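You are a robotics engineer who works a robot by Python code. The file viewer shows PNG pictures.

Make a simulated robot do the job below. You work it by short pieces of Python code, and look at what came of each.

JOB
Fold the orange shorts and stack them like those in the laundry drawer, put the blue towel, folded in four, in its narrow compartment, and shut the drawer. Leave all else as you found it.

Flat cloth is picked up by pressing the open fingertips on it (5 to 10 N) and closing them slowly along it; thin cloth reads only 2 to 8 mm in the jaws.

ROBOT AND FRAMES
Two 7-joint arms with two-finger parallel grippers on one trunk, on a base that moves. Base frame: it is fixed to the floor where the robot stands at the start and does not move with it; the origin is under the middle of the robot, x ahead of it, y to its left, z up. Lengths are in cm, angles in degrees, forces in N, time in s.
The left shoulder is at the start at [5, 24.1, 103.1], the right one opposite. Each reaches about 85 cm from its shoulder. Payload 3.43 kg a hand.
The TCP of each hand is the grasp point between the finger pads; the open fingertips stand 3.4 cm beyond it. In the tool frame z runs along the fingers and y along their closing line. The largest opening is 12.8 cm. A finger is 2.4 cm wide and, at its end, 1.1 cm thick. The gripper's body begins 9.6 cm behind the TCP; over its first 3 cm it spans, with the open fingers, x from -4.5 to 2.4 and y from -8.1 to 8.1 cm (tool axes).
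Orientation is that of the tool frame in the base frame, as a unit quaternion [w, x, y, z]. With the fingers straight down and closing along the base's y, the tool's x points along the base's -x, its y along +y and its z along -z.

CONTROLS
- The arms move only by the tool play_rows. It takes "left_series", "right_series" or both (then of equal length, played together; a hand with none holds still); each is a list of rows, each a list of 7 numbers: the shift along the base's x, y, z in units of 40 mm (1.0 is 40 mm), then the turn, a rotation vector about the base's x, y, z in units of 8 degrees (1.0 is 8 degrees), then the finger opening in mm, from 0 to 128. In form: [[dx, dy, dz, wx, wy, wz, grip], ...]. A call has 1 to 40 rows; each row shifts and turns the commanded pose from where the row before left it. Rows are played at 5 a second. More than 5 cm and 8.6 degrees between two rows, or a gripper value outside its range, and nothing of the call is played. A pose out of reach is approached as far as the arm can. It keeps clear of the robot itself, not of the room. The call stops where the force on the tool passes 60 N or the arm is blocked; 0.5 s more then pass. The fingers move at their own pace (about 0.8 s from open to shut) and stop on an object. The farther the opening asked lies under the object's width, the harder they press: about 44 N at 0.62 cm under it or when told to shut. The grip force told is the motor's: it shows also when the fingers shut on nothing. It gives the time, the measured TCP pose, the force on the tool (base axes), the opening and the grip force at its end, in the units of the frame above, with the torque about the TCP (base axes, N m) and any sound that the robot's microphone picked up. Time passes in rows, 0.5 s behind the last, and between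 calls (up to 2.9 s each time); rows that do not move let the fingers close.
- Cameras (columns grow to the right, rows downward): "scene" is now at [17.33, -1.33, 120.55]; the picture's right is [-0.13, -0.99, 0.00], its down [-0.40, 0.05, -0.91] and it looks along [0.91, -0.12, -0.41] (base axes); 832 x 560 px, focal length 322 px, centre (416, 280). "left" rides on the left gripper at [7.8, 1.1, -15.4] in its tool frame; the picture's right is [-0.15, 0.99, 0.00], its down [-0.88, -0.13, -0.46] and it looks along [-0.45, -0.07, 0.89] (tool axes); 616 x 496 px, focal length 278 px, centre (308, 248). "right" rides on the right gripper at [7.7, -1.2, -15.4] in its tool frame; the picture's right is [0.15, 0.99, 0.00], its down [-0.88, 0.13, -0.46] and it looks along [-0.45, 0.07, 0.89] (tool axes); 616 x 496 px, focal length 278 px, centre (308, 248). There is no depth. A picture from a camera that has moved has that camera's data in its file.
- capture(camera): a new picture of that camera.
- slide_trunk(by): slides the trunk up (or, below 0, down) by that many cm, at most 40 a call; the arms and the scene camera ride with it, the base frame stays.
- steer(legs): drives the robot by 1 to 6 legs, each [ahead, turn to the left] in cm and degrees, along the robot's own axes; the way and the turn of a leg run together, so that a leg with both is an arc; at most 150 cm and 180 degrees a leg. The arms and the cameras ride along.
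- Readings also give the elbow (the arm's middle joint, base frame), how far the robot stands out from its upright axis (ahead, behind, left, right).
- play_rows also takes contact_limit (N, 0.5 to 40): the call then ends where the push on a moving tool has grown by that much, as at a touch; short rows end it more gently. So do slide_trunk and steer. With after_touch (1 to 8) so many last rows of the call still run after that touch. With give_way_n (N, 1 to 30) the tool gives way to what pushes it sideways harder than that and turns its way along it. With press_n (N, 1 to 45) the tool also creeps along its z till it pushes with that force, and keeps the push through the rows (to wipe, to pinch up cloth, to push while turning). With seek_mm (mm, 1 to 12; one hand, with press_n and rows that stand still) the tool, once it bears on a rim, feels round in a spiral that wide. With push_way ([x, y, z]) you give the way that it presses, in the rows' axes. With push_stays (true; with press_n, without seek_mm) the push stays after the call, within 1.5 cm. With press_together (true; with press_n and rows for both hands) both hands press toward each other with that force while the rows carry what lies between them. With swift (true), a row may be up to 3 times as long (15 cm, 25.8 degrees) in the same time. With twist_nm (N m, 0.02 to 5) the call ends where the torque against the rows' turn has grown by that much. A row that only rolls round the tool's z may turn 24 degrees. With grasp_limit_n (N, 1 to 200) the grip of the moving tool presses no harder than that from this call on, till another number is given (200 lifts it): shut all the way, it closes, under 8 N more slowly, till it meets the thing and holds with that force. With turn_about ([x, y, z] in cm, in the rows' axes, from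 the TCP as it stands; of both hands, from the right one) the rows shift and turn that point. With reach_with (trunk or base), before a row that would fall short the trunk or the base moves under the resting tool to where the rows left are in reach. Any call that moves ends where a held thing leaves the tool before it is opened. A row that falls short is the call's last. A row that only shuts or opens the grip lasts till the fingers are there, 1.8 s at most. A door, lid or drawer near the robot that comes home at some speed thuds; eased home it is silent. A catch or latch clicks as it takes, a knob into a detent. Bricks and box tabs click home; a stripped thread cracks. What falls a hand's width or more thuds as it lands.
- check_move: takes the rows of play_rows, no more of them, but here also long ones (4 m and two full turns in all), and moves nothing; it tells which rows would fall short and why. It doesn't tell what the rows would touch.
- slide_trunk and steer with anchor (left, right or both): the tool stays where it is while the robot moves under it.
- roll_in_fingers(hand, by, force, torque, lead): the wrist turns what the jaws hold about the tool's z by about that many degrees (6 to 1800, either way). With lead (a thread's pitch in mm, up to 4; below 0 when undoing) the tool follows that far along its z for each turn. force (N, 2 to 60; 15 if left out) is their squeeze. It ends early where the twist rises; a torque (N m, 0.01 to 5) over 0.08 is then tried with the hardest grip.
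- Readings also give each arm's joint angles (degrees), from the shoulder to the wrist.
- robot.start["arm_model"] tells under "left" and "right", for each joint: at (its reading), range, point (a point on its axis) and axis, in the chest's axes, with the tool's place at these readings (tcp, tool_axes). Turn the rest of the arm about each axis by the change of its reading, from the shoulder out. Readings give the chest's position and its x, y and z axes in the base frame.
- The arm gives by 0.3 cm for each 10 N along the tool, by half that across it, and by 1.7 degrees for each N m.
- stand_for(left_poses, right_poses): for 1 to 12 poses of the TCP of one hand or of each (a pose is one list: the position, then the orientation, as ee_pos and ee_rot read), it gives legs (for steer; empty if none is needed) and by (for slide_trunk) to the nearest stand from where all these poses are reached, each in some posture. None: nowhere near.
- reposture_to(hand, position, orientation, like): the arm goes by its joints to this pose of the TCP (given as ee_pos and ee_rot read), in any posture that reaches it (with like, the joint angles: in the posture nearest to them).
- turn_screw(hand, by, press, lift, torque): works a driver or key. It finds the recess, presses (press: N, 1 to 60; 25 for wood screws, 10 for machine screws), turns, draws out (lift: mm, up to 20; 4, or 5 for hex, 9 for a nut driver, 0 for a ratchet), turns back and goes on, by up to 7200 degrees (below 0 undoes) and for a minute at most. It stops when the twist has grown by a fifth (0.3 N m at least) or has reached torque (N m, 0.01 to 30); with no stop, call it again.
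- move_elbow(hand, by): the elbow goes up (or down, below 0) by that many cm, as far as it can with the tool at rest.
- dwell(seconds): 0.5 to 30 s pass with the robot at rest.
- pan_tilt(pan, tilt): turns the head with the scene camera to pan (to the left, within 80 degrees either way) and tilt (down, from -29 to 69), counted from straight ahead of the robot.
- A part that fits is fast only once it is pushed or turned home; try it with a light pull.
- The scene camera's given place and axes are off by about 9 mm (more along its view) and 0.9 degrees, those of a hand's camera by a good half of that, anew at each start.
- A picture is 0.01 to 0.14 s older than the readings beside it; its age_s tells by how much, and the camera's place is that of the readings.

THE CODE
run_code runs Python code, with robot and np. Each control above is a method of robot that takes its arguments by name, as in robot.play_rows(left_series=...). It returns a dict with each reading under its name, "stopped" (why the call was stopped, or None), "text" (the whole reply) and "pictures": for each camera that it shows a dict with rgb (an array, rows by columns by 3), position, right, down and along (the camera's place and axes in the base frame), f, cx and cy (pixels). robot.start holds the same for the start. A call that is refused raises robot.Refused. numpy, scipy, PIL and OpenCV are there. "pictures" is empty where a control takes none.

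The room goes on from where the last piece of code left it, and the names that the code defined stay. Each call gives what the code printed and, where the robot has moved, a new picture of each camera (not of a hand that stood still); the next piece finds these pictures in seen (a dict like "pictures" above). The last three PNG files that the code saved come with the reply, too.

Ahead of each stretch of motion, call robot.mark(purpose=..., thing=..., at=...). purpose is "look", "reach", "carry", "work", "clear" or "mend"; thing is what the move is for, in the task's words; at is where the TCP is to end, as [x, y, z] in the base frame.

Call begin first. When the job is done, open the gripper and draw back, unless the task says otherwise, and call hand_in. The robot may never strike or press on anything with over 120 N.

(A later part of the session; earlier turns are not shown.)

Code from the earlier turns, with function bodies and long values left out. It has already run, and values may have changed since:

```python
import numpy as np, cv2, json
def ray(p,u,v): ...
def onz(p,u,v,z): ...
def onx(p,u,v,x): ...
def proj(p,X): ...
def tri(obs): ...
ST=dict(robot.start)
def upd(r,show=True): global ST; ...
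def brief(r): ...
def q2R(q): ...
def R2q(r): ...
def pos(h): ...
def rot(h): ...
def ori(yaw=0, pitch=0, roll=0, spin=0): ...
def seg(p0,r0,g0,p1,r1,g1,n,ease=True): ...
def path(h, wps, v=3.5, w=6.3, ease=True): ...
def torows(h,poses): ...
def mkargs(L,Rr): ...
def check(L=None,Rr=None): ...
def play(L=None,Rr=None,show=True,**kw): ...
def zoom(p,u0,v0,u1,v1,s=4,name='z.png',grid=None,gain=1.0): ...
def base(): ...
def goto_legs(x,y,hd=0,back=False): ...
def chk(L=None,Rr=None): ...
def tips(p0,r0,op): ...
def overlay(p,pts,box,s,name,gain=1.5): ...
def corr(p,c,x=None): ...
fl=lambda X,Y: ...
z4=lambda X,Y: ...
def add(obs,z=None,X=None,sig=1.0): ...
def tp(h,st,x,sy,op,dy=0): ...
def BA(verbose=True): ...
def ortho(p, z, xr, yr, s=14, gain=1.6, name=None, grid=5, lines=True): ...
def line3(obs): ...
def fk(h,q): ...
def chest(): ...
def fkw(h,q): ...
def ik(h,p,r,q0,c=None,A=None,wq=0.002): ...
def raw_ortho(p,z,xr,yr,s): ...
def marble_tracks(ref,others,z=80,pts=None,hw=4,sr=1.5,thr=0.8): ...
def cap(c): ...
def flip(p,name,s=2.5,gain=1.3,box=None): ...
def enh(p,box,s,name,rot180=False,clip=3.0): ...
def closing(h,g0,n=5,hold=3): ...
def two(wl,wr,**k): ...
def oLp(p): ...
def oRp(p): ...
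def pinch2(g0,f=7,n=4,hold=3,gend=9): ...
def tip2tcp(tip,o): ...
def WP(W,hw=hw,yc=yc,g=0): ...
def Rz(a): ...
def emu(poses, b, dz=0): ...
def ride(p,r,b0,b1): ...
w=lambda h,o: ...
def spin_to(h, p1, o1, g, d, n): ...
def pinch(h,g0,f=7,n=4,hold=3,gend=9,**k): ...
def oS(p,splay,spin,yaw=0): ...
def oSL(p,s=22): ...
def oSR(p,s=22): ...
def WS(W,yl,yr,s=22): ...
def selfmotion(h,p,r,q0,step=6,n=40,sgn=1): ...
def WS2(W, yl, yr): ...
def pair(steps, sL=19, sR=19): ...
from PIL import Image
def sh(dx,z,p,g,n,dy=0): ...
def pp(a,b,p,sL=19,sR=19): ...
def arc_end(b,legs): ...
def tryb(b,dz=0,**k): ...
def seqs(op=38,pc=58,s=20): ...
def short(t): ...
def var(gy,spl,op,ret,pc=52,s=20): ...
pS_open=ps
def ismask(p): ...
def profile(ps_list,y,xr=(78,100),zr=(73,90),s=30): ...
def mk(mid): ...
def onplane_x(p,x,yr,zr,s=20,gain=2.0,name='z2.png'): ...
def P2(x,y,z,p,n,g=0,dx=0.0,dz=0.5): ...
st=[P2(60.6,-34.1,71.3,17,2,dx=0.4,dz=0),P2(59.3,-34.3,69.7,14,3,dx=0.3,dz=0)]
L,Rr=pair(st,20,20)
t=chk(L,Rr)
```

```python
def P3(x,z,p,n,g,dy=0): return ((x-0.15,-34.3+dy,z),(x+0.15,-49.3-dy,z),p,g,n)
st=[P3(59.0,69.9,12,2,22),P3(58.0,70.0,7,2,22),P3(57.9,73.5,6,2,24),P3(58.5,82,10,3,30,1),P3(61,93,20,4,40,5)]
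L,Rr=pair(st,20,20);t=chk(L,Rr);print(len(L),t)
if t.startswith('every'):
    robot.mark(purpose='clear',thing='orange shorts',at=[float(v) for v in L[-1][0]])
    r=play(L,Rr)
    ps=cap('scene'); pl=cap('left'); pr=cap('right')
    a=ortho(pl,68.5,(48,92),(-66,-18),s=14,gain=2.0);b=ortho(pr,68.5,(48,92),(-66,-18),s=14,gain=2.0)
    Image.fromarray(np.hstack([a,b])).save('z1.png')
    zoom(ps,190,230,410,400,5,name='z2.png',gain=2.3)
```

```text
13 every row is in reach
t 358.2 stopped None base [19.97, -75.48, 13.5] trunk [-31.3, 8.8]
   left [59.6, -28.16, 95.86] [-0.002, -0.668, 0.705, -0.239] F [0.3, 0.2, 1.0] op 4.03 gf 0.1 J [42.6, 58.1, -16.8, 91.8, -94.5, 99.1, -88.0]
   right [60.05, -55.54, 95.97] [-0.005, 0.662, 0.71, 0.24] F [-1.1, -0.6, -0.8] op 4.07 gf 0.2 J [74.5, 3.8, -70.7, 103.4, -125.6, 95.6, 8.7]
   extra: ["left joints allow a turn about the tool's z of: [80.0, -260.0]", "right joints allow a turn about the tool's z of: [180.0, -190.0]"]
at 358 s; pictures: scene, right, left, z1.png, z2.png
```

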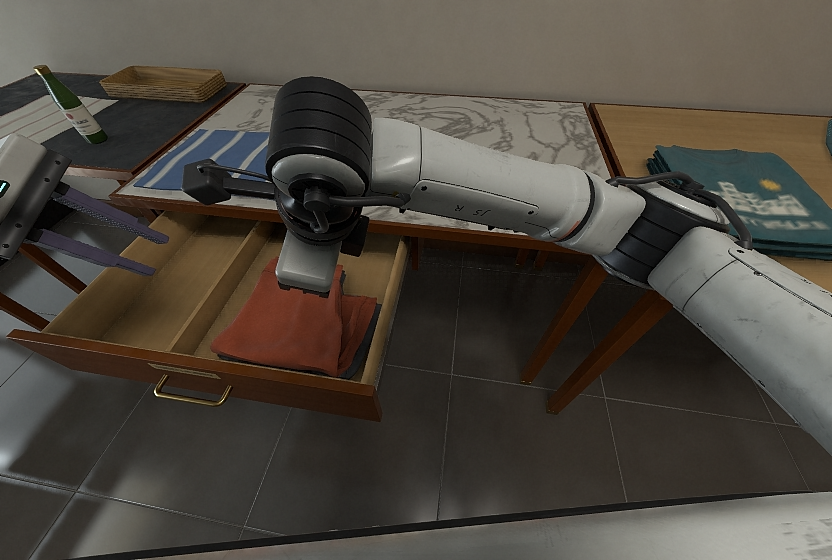

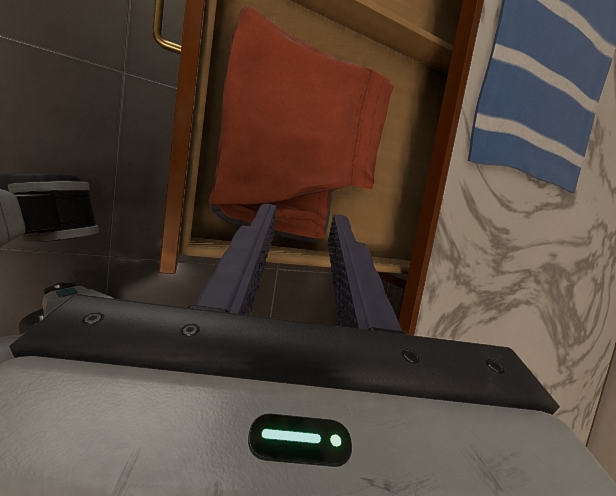

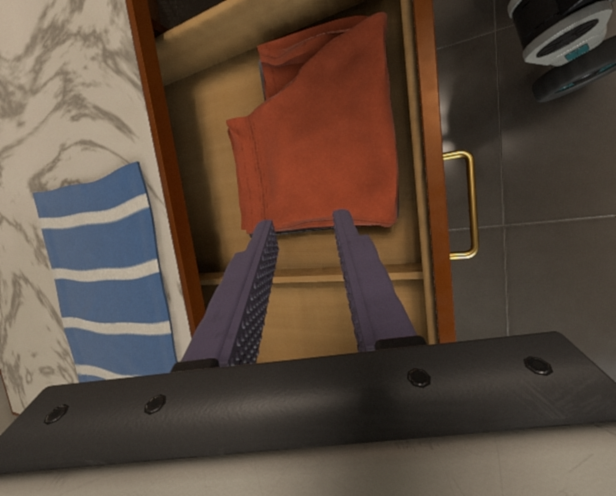

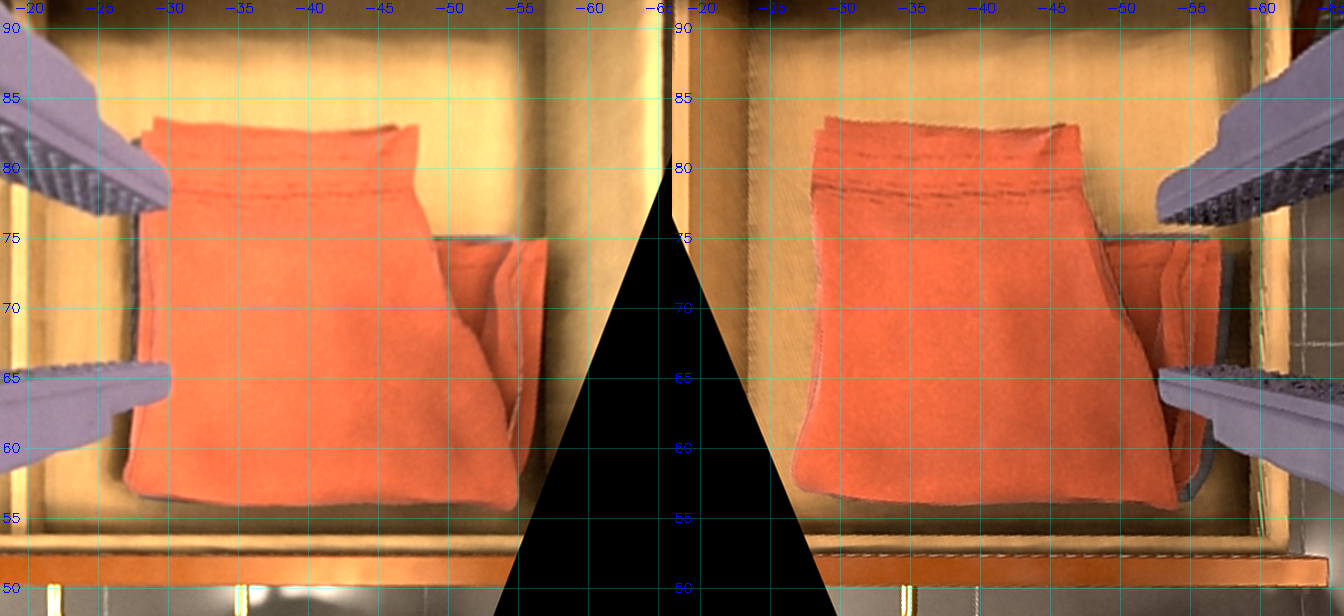

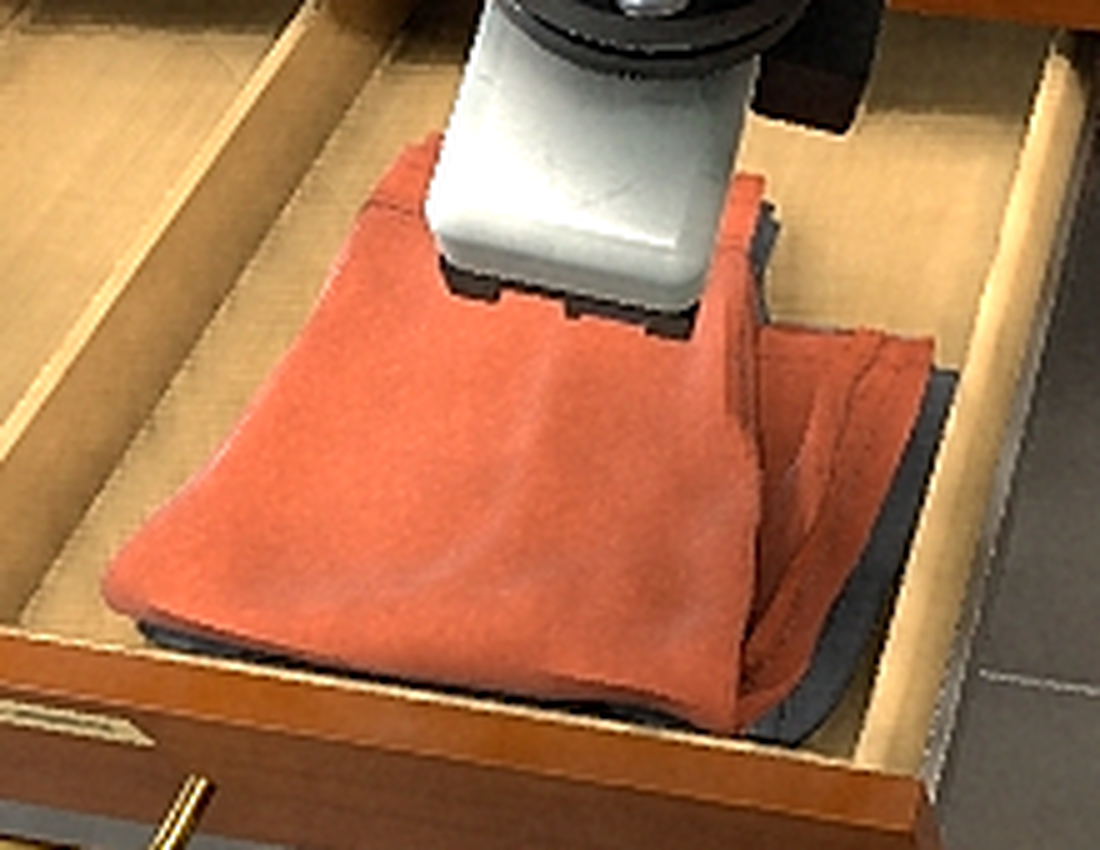

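```python
b=base();Q=Rz(b[2])
def draw(p,name):
    im=np.ascontiguousarray(np.clip(p['rgb']*2.2,0,255).astype(np.uint8));im=cv2.resize(im,None,fx=1.5,fy=1.5)
    for z,col in ((62,(255,255,0)),(76,(0,255,255))):
        for rad in (15,20,25):
            for a in range(-90,91,10):
                P=np.array([b[0],b[1],0])+Q.apply([rad*np.cos(np.radians(a)),rad*np.sin(np.radians(a)),z])
                u,v=proj(p,np.array([P]))[0]
                if 0<u<p['rgb'].shape[1] and 0<v<p['rgb'].shape[0]:
                    cv2.circle(im,(int(u*1.5),int(v*1.5)),2,col,-1)
                    if a%30==0: cv2.putText(im,f'{rad}/{a}',(int(u*1.5)+3,int(v*1.5)),0,0.35,col,1)
    Image.fromarray(im).save(name)
draw(pr,'z1.png');draw(pl,'z2.png')
ortho(pS_open,80.1,(82,130),(-50,18),s=14,gain=1.5,name='z3.png')
```

```text
at 358 s; pictures: z1.png, z2.png, z3.png
```

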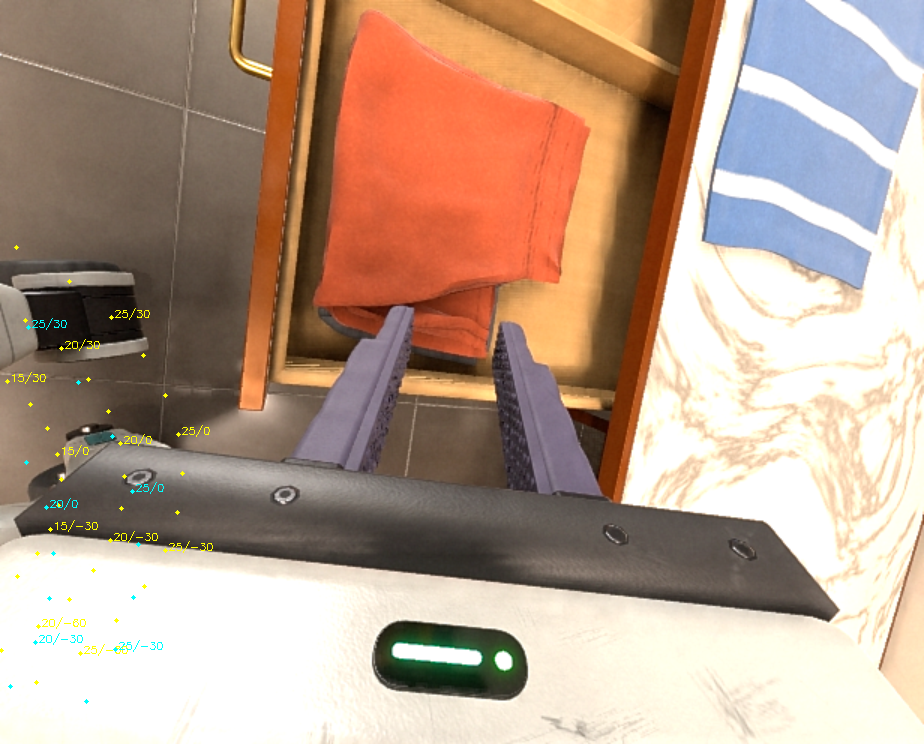

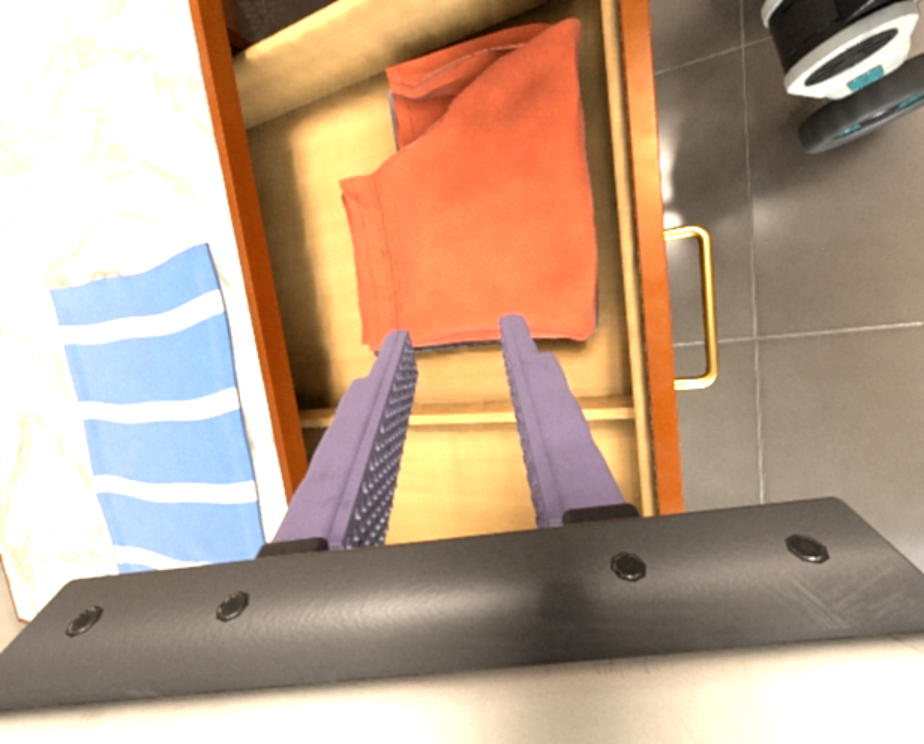

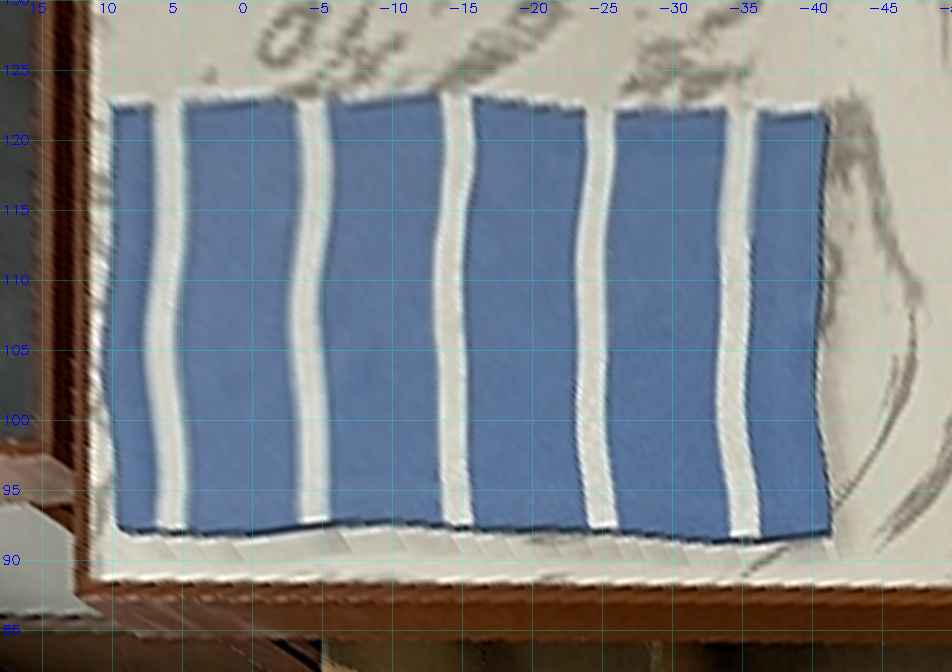

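```python
zoom(pr,0,150,130,350,4,name='z1.png',grid=10,gain=2.3);zoom(pl,486,0,616,120,6,name='z2.png',grid=10,gain=2.3)
def rel(P): return np.round(Rz(-b[2]).apply(np.array(P)-[b[0],b[1],0]),1)
for m in [[(pr,89,186),(pl,526,56)],[(pr,97,229),(pl,508,8)]]:
    P,e=tri(m);print(rel(P),e)
for z in (40,45,50,55,60): print(z,rel(onz(pr,93,210,z)),rel(onz(pr,10,205,z)),rel(onz(pl,568,38,z)),rel(onz(pr,50,185,z)))
```

```text
[17.4 17.4 38.6] [[-1.8, -0.3], [-1.9, 0.7]]
[17.9  8.2 40.4] [[0.2, 0.0], [0.2, -0.1]]
40 [17.8 12.3 40. ] [ 4.8 14.3 40. ] [11.2 18.2 40. ] [11.7 17.8 40. ]
45 [19.2 12.3 45. ] [ 7.1 14.3 45. ] [13.4 19.5 45. ] [13.5 17.4 45. ]
50 [20.6 12.4 50. ] [ 9.4 14.2 50. ] [15.6 20.7 50. ] [15.3 17.1 50. ]
55 [22.  12.5 55. ] [11.7 14.1 55. ] [17.9 22.  55. ] [17.1 16.8 55. ]
60 [23.4 12.5 60. ] [14. 14. 60.] [20.1 23.2 60. ] [18.9 16.5 60. ]
at 358 s; pictures: z1.png, z2.png
```

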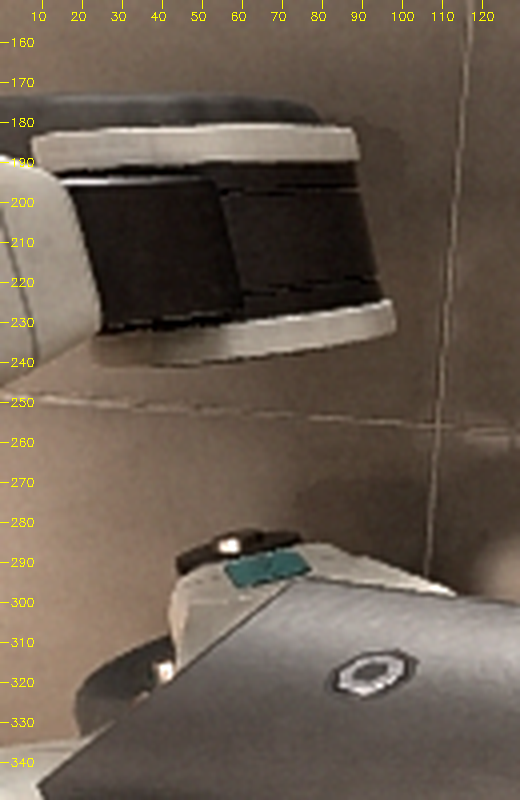

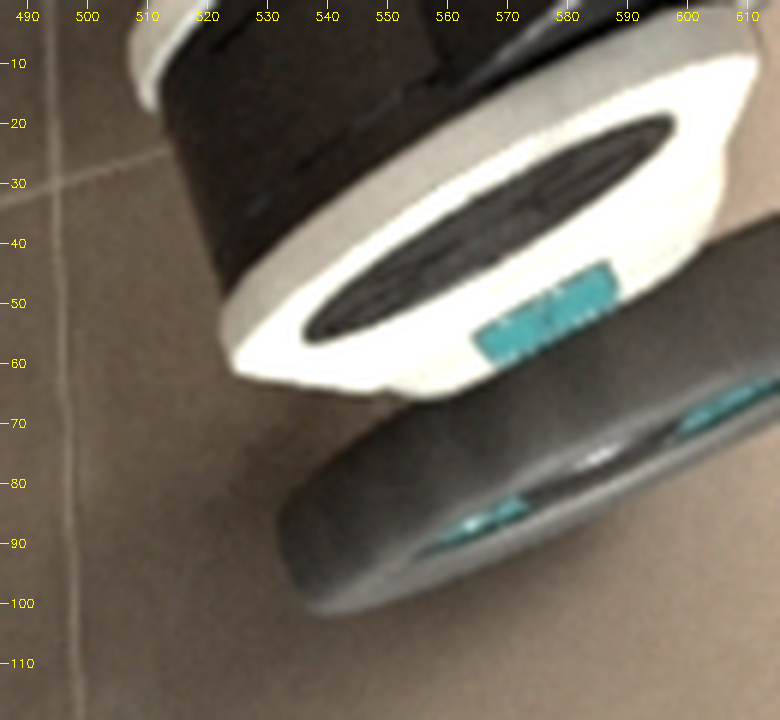

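```python
def repose(p,h,tcp,o,rgb):
    r0=rot(h);q=dict(p);q['rgb']=rgb;M=o*r0.inv()
    q['position']=np.array(tcp)+M.apply(p['position']-pos(h))
    for k in ('right','down','along'): q[k]=M.apply(p[k])
    return q
a_,b_=pp((83.5,-74.6,109.3),(83.5,-87.9,108.2),12,19,19)
ql=repose(pl,'left',(82.85,-73.79,112.43),a_[1],np.array(Image.open('l.png')))
qr=repose(pr,'right',(82.85,-89.28,111.36),b_[1],np.array(Image.open('r.png')))
b=np.array([42.23,-74.28,-5.7]);Q=Rz(b[2])
print(rel(ql['position']),rel(qr['position']))
for nm,m in [('kneeL',[(ql,446,192),(qr,181,105)]),('kneeR',[(ql,450,100),(qr,165,200)])]:
    P,e=tri(m);print(nm,rel(P),e)
for z in (62,70,76,90,100,110): print(z,'teal',rel(onz(ql,586,180,z)),rel(onz(qr,18,120,z)),'grey',rel(onz(ql,575,160,z)))
zoom(ql,420,10,616,300,4,name='z1.png',grid=20,gain=2.2);zoom(qr,0,10,196,300,4,name='z2.png',grid=20,gain=2.2)
Image.fromarray(np.hstack([np.array(Image.open('z1.png')),np.array(Image.open('z2.png'))])).save('z1.png')
```

```text
[ 36.1   0.2 127.5] [ 37.6 -10.5 128.2]
kneeL [27.6  3.4 86. ] [[-2.1, 0.2], [-2.1, -0.7]]
kneeR [26.2 -9.3 78.3] [[-2.9, 0.6], [-2.6, -0.5]]
62 teal [-2.1  4.3 62. ] [-4.  -0.6 62. ] grey [ 0.2  0.5 62. ]
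70 teal [ 2.5  3.8 70. ] [ 1.  -1.8 70. ] grey [ 4.5  0.5 70. ]
76 teal [ 6.   3.4 76. ] [ 4.8 -2.7 76. ] grey [ 7.8  0.4 76. ]
90 teal [14.2  2.5 90. ] [13.6 -4.8 90. ] grey [15.5  0.4 90. ]
100 teal [ 20.1   1.9 100. ] [ 19.8  -6.3 100. ] grey [ 21.    0.3 100. ]
110 teal [ 25.9   1.3 110. ] [ 26.1  -7.8 110. ] grey [ 26.5   0.3 110. ]
at 358 s; pictures: z2.png, z1.png
```

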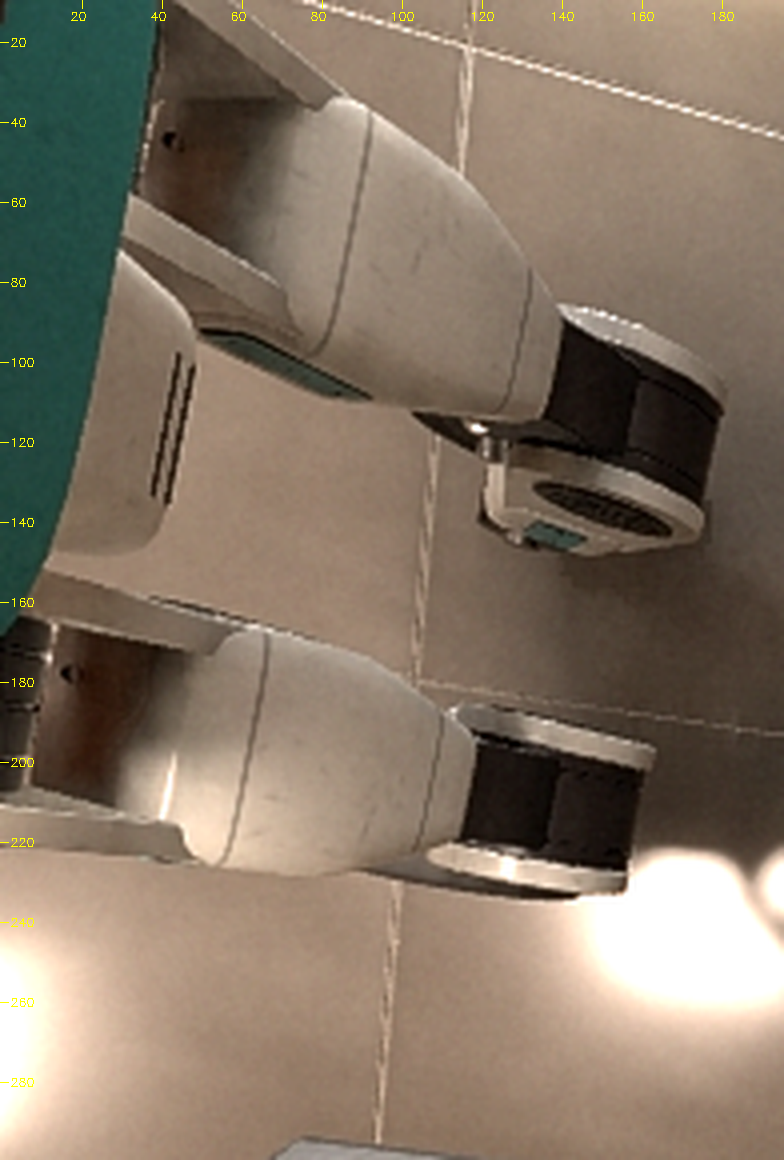

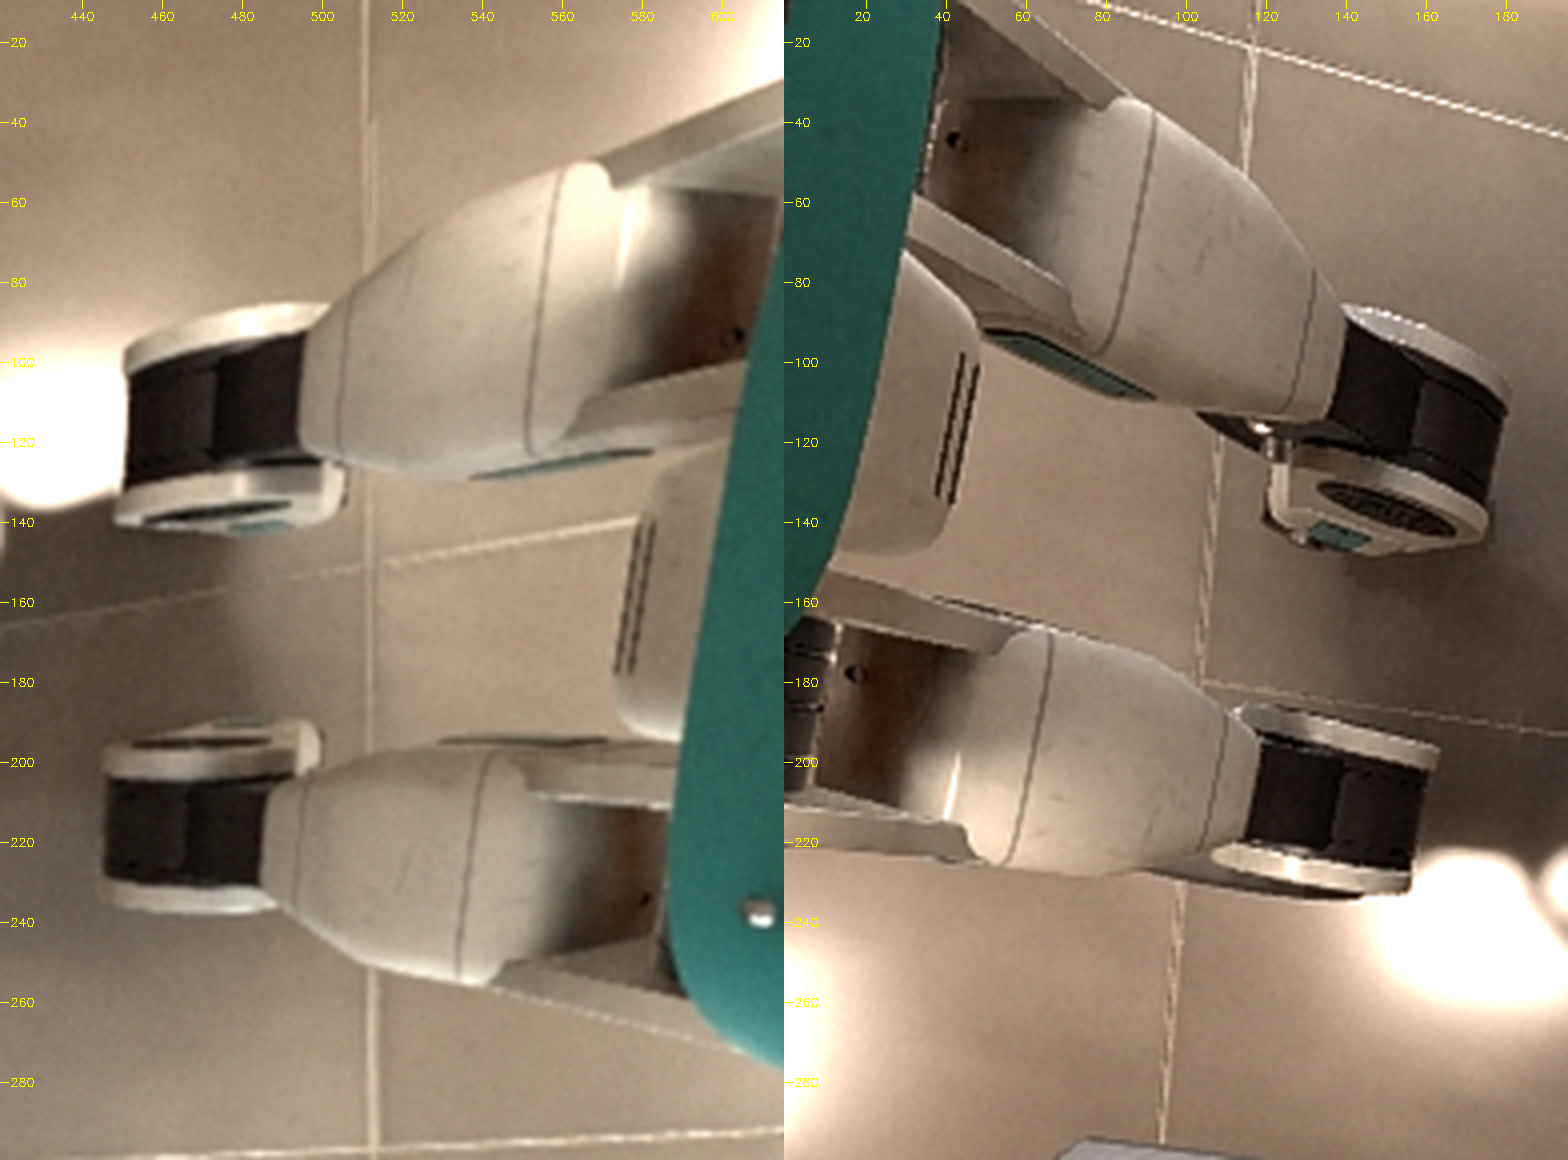

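```python
for nm,m in [('Lthigh out',[(ql,533,254),(qr,92,38)]),('Lthigh in',[(ql,540,197),(qr,80,98)]),('Rthigh out',[(ql,559,51),(qr,56,225)]),('Rthigh in',[(ql,552,121),(qr,66,167)]),
             ('vent L',[(ql,576,178),(qr,46,99)]),('vent R',[(ql,581,138),(qr,40,135)]),('kneeL out',[(ql,445,233),(qr,181,107)]),('kneeR out',[(ql,451,97),(qr,156,231)]),('dotL',[(ql,581,234),(qr,42,44)]),('dotR',[(ql,604,93),(qr,17,178)])]:
    P,e=tri(m);print(nm,rel(P),e)
```

```text
Lthigh out [ 2.9 20.1 58.1] [[0.4, 0.0], [0.4, 0.2]]
Lthigh in [ 3.3  7.5 58.8] [[0.9, -0.1], [0.9, 0.3]]
Rthigh out [  4.3 -18.8  60.6] [[1.0, -0.3], [0.9, 0.1]]
Rthigh in [ 4.1 -7.  60.8] [[0.3, -0.1], [0.3, 0.1]]
vent L [ 2.1  3.6 66.6] [[-0.2, 0.0], [-0.2, -0.1]]
vent R [ 3.3 -3.  68.3] [[0.0, -0.0], [0.0, 0.0]]
kneeL out [15.6 20.5 32.5] [[-0.1, 0.0], [-0.1, -0.0]]
kneeR out [ 17.4 -17.7  39. ] [[0.2, -0.1], [0.2, 0.0]]
dotL [-5.  15.6 58.3] [[-0.4, -0.0], [-0.5, -0.2]]
dotR [ -4.7 -11.3  58.3] [[0.3, -0.1], [0.3, 0.0]]
at 358 s; pictures: none, as the robot has not moved
```

```python
legs=[[0,76.5],[27.5,0],[23.6,-90]];bt=arc_end(base(),legs);print(np.round(bt,1))
def T(h,tip,o,g=20): return (tip2tcp(tip,o),o,g)
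def f1(b,sl=0,sr=10):
    pts=[(93,90,0),(93.5,80.3,0),(88,84,8),(78,84,15),(87,95,15),(101,82.5,15),(104,82,22),(95,95,20)]
    L=[T('left',(x,7,z),oSL(p,sl)) for x,z,p in pts];Rr=[T('right',(x,-38.8,z),oSR(p,sr)) for x,z,p in pts]
    return short(chk(emu(L,b),emu(Rr,b)))
def f2(b,spin=180):
    L=[T('left',(95,-20,95),ori(pitch=20,spin=135 if spin==180 else 45))]+[T('left',(95,y,z),ori(pitch=p,roll=ro,spin=spin)) for y,z,p,ro in [(-39.8,88,20,0),(-39.8,80.3,20,0),(-16,103,15,-10),(7,83,10,-25),(11,82,10,-25),(-14.5,88,10,0),(-14.5,80.5,10,0),(-10,106,15,0)]]
    return short(chk(emu(L,b),None))
print(f1(bt),'\n',f2(bt,180),'\n',f2(bt,0))
```

```text
[ 35. -33.   0.]
OK 
 left: row 3, 4 (row 3: the arm would meet the other arm; short by 4.7 cm and 0.0 degrees 
 left: row 3, 4, 5, 6, 7 (row 3: the arm would meet the other arm; short by 4.8 cm and 0.0 degrees
at 358 s; pictures: scene
```

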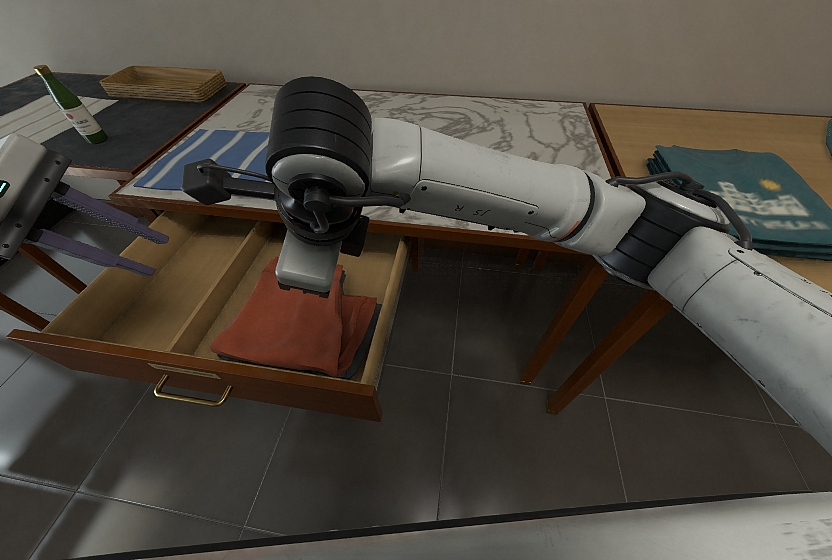

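```python
robot.mark(purpose='reach',thing='blue towel',at=[93.5,7.0,84.0])
r=upd(robot.steer(legs=legs))
ps=cap('scene'); pl=cap('left'); pr=cap('right')
ortho(ps,80.1,(82,130),(-50,18),s=14,gain=1.5,name='z3.png')
```

```text
t 367.3 stopped None base [35.19, -32.68, -0.6] trunk [-31.4, 8.7]
   left [85.67, 3.55, 95.78] [-0.03, -0.576, 0.782, -0.237] F [1.1, -0.7, 0.5] op 4.03 gf 0.1 J [42.4, 58.2, -16.7, 92.0, -94.5, 98.7, -88.0]
   right [79.42, -23.09, 95.86] [0.024, 0.744, 0.624, 0.238] F [0.0, -0.2, 0.4] op 4.07 gf 0.2 J [74.5, 3.9, -70.8, 103.3, -125.6, 95.5, 8.6]
   extra: ['cut short: leg 3']
at 367 s; pictures: scene, right, left, z3.png
```

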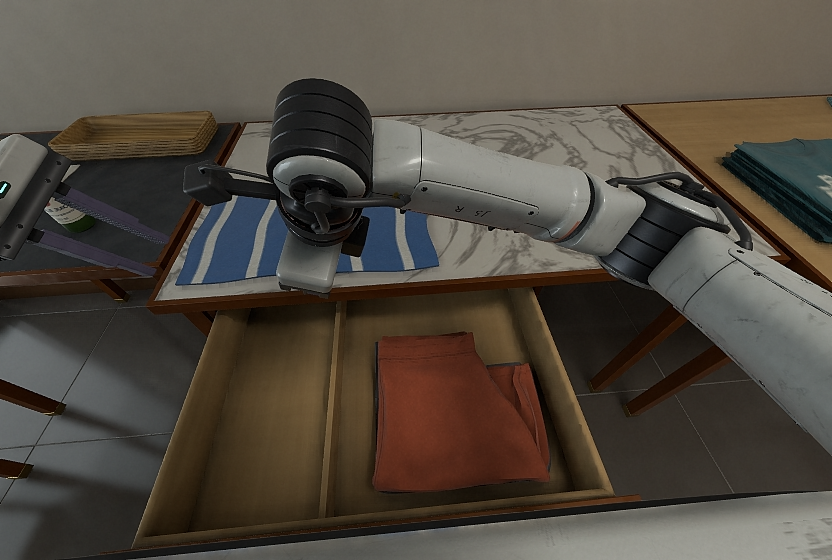

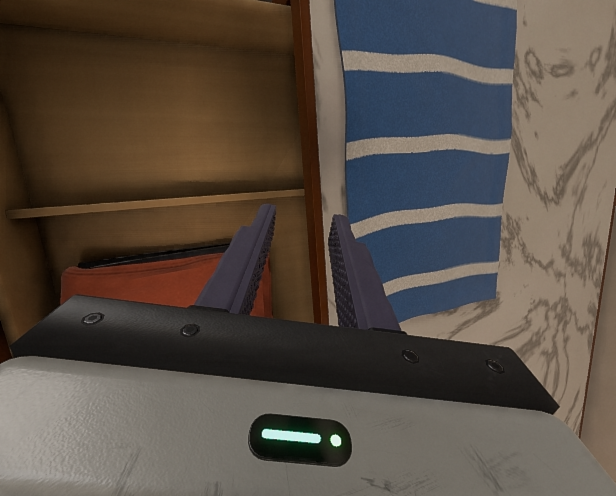

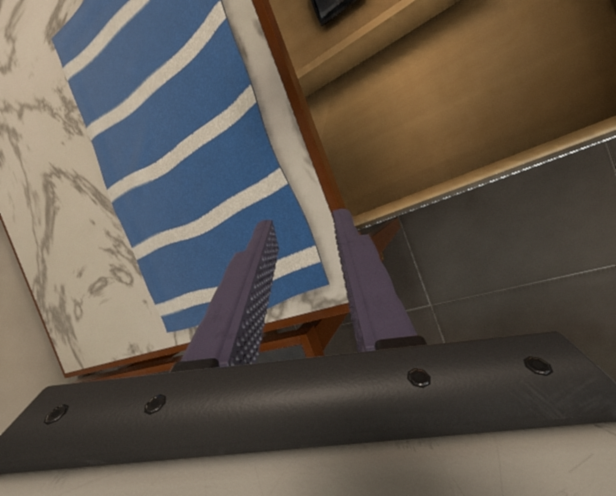

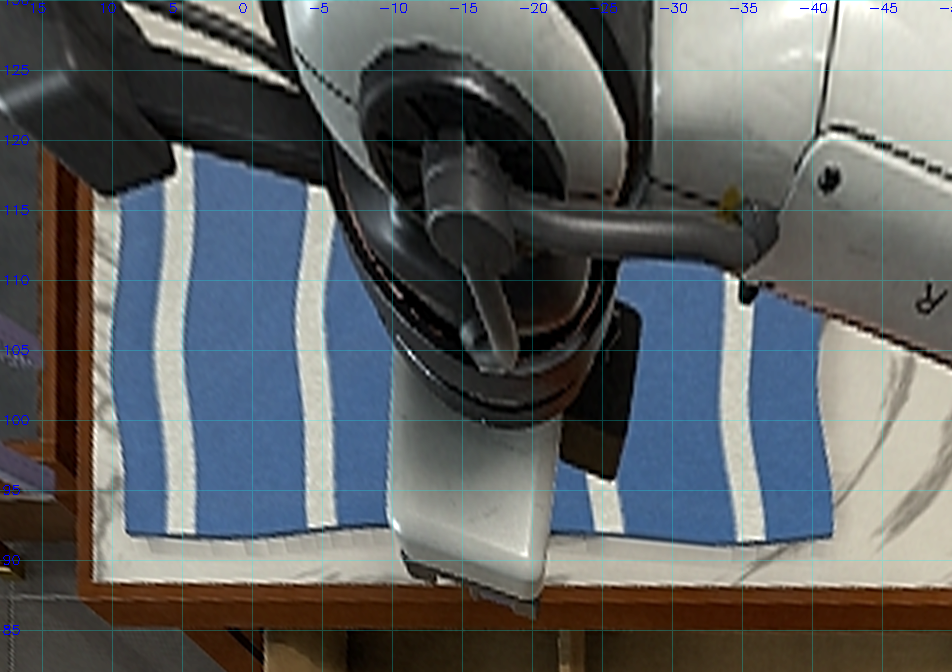

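```python
print(r['text'][:600])
ortho(ps,68.5,(48,92),(-66,8),s=12,gain=2.0,name='z1.png')
ortho(pl,80.1,(82,130),(-50,18),s=14,gain=1.5,name='z2.png')
ortho(pr,80.1,(82,130),(-50,18),s=14,gain=1.5,name='z3.png')
```

```text
t: 367.3
left_ee_pos: [85.67, 3.55, 95.78]
left_ee_rot: [-0.03, -0.576, 0.782, -0.237]
left_ft_force: [1.1, -0.7, 0.5]
left_moment: [0.26, 0.34, -0.03]
left_opening: 4.03
left_gripper_force: 0.1
left_joint angles: [42.4, 58.2, -16.7, 92.0, -94.5, 98.7, -88.0]
left_elbow: [53.8, 17.1, 103.1]
right_ee_pos: [79.42, -23.09, 95.86]
right_ee_rot: [0.024, 0.744, 0.624, 0.238]
right_ft_force: [0.0, -0.2, 0.4]
right_moment: [0.02, 0.16, -0.12]
right_opening: 4.07
right_gripper_force: 0.2
right_joint angles: [74.5, 3.9, -70.8, 103.3, -125.6, 95.5, 8.6]
right_elbow: [70.4, -57.5, 106.5]
trunk travel left
at 367 s; pictures: z1.png, z2.png, z3.png
```

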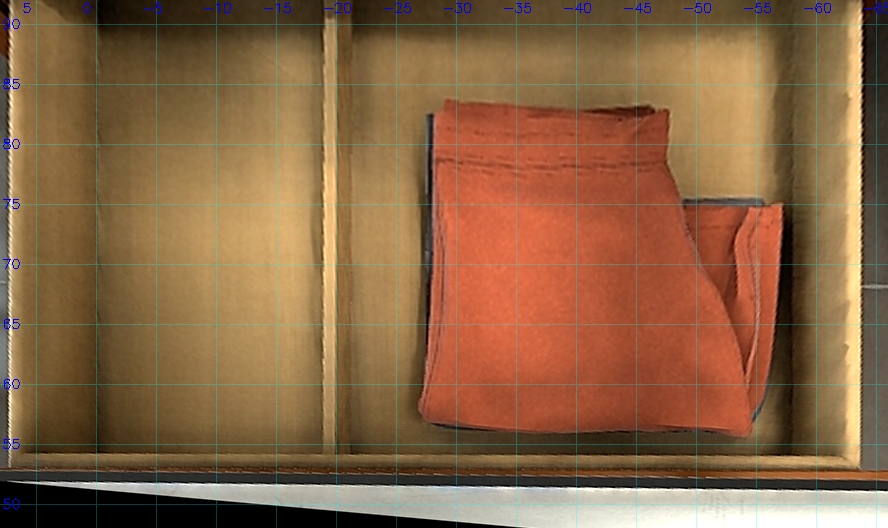

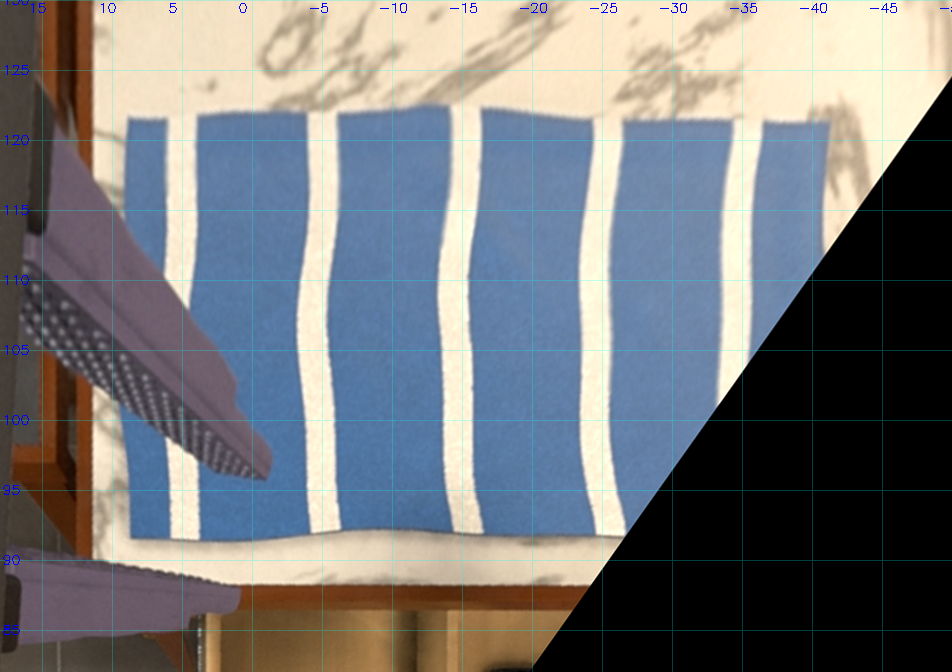

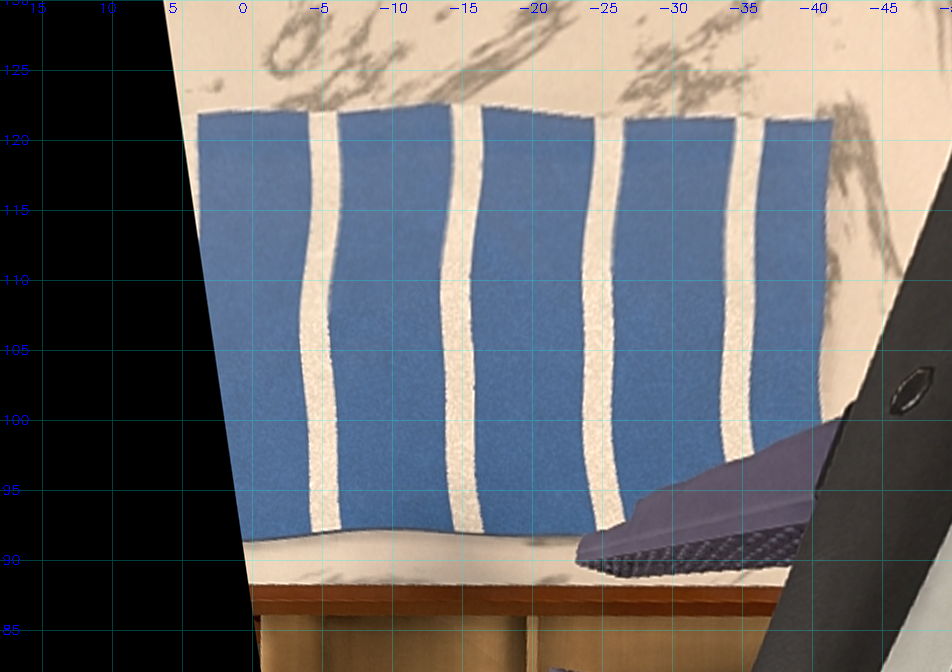

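```python
oL=oSL(0,0);oR=oSR(0,6)
yL,yR=6.4,-39.1
wl=[(tip2tcp((92.0,yL-0.5,86),oL),oL,48,6),(tip2tcp((92.85,yL,80.7),oL),oL,48,3)]
wr=[(tip2tcp((91.5,yR+1,86),oR),oR,48,6),(tip2tcp((92.65,yR,80.8),oR),oR,48,3)]
L,Rr=two(wl,wr,ease=False);t=chk(L,Rr);print(t)
if t.startswith('every'):
    robot.mark(purpose='reach',thing='blue towel',at=[float(v) for v in L[-1][0]])
    r=play(L,Rr)
    ps=cap('scene'); pl=cap('left'); pr=cap('right')
```

```text
every row is in reach
t 370.2 stopped None base [35.21, -32.68, -0.6] trunk [-31.4, 8.7]
   left [92.78, 6.46, 84.07] [-0.001, 0.708, -0.707, 0.001] F [0.9, -1.9, -2.0] op 4.83 gf 0.0 J [61.2, 40.6, -45.6, 61.4, -120.9, 99.5, -79.7]
   right [92.66, -39.5, 84.16] [-0.035, 0.707, 0.705, 0.038] F [0.3, 0.3, -0.3] op 4.67 gf 0.2 J [73.4, 11.4, -71.4, 60.1, -107.7, 90.2, -45.2]
   extra: ["left joints allow a turn about the tool's z of: [90.0, -270.0]", "right joints allow a turn about the tool's z of: [230.0, -120.0]"]
at 370 s; pictures: scene, right, left
```

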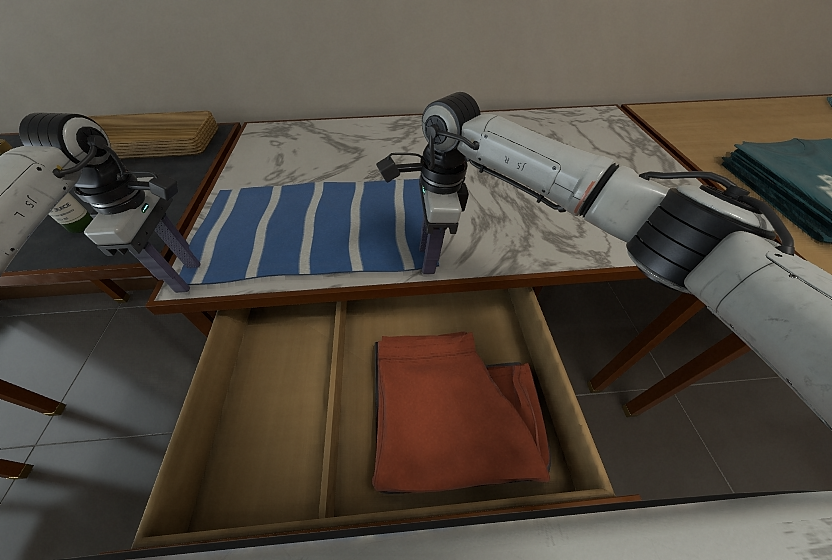

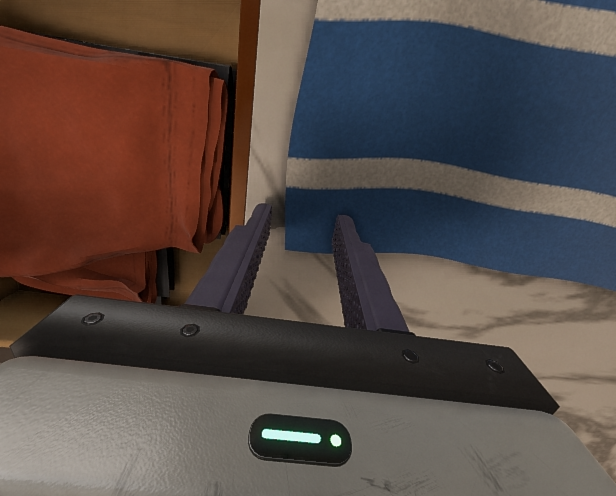

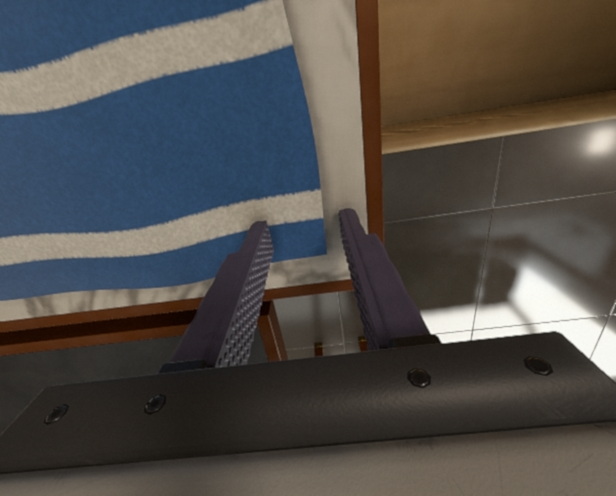

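```python
robot.mark(purpose='reach',thing='blue towel',at=[float(v) for v in pos('left')-[0,0,0.6]])
r=pinch2(48,n=5)
ps=cap('scene'); pl=cap('left'); pr=cap('right')
```

```text
t 374.7 stopped None base [35.21, -32.68, -0.6] trunk [-31.4, 8.7]
   left [92.88, 6.35, 83.72] [0.001, -0.706, 0.708, -0.004] F [1.6, -1.4, 7.4] op 0.81 gf 5.0 J [61.0, 40.4, -45.9, 60.8, -120.8, 98.6, -80.0]
   right [92.69, -39.35, 83.78] [-0.035, 0.706, 0.707, 0.041] F [2.2, 0.3, 7.2] op 0.83 gf 4.5 J [73.0, 11.2, -71.7, 59.6, -107.9, 89.4, -45.5]
   extra: ["left joints allow a turn about the tool's z of: [90.0, -270.0]", "right joints allow a turn about the tool's z of: [230.0, -120.0]"]
t 380.1 stopped None base [35.21, -32.68, -0.6] trunk [-31.4, 8.7]
   left [92.88, 6.35, 83.72] [0.001, -0.706, 0.708, -0.004] F [1.3, -1.0, 7.9] op 0.8 gf 4.7 J [61.1, 40.4, -45.9, 60.8, -120.8, 98.6, -80.0]
   right [92.67, -39.33, 83.8] [-0.035, 0.706, 0.707, 0.041] F [1.9, -0.7, 5.8] op 0.45 gf 35.3 J [73.0, 11.2, -71.6, 59.8, -107.8, 89.4, -45.6]
   extra: ["left joints allow a turn about the tool's z of: [90.0, -270.0]", "right joints allow a turn about the tool's z of: [230.0, -120.0]"]
at 380 s; pictures: scene, right, left
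```

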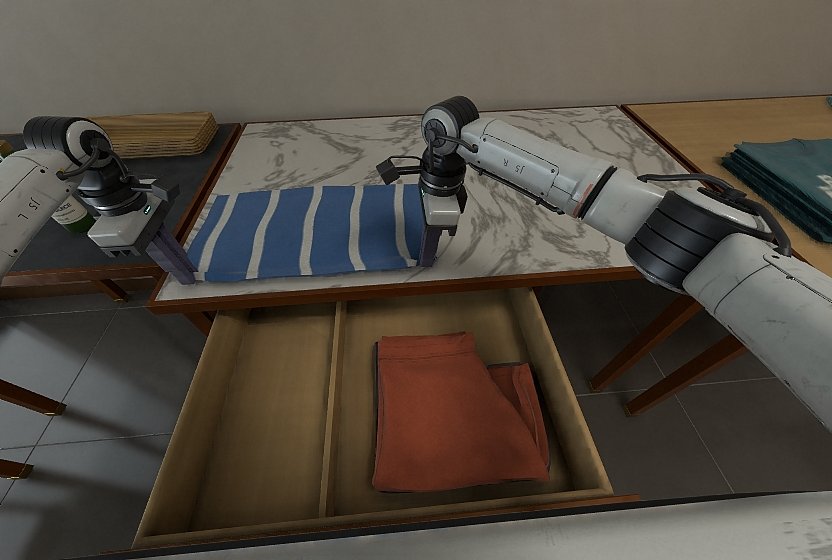

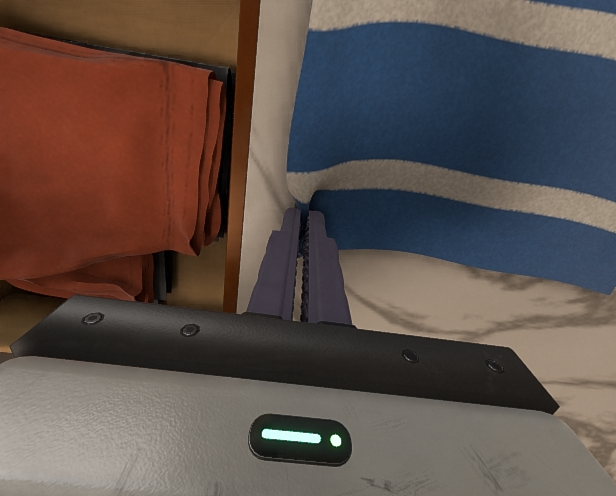

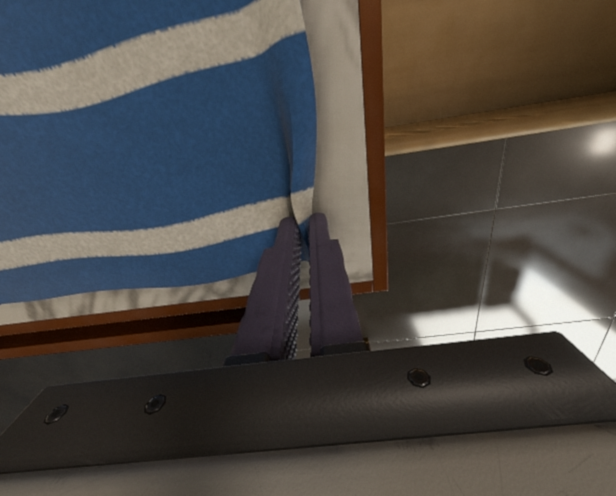

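```python
r=play([(pos('left'),rot('left'),0)],None)
pl=cap('left');pr=cap('right')
zoom(pl,230,110,380,300,5,name='z1.png',gain=1.9);zoom(pr,230,110,380,300,5,name='z2.png',gain=1.9)
Image.fromarray(np.hstack([np.array(Image.open('z1.png')),np.array(Image.open('z2.png'))])).save('z1.png')
```

```text
t 380.4 stopped None base [35.21, -32.68, -0.6] trunk [-31.4, 8.7]
   left [92.88, 6.35, 83.72] [0.001, -0.706, 0.708, -0.004] F [1.1, -1.2, 7.8] op 0.8 gf 4.7 J [61.1, 40.4, -45.9, 60.8, -120.8, 98.6, -80.0]
   right [92.67, -39.33, 83.8] [-0.035, 0.706, 0.707, 0.041] F [1.9, -0.7, 6.1] op 0.45 gf 35.4 J [73.0, 11.2, -71.6, 59.8, -107.8, 89.4, -45.6]
   extra: ["left joints allow a turn about the tool's z of: [90.0, -270.0]"]
at 380 s; pictures: scene, z2.png, z1.png
```

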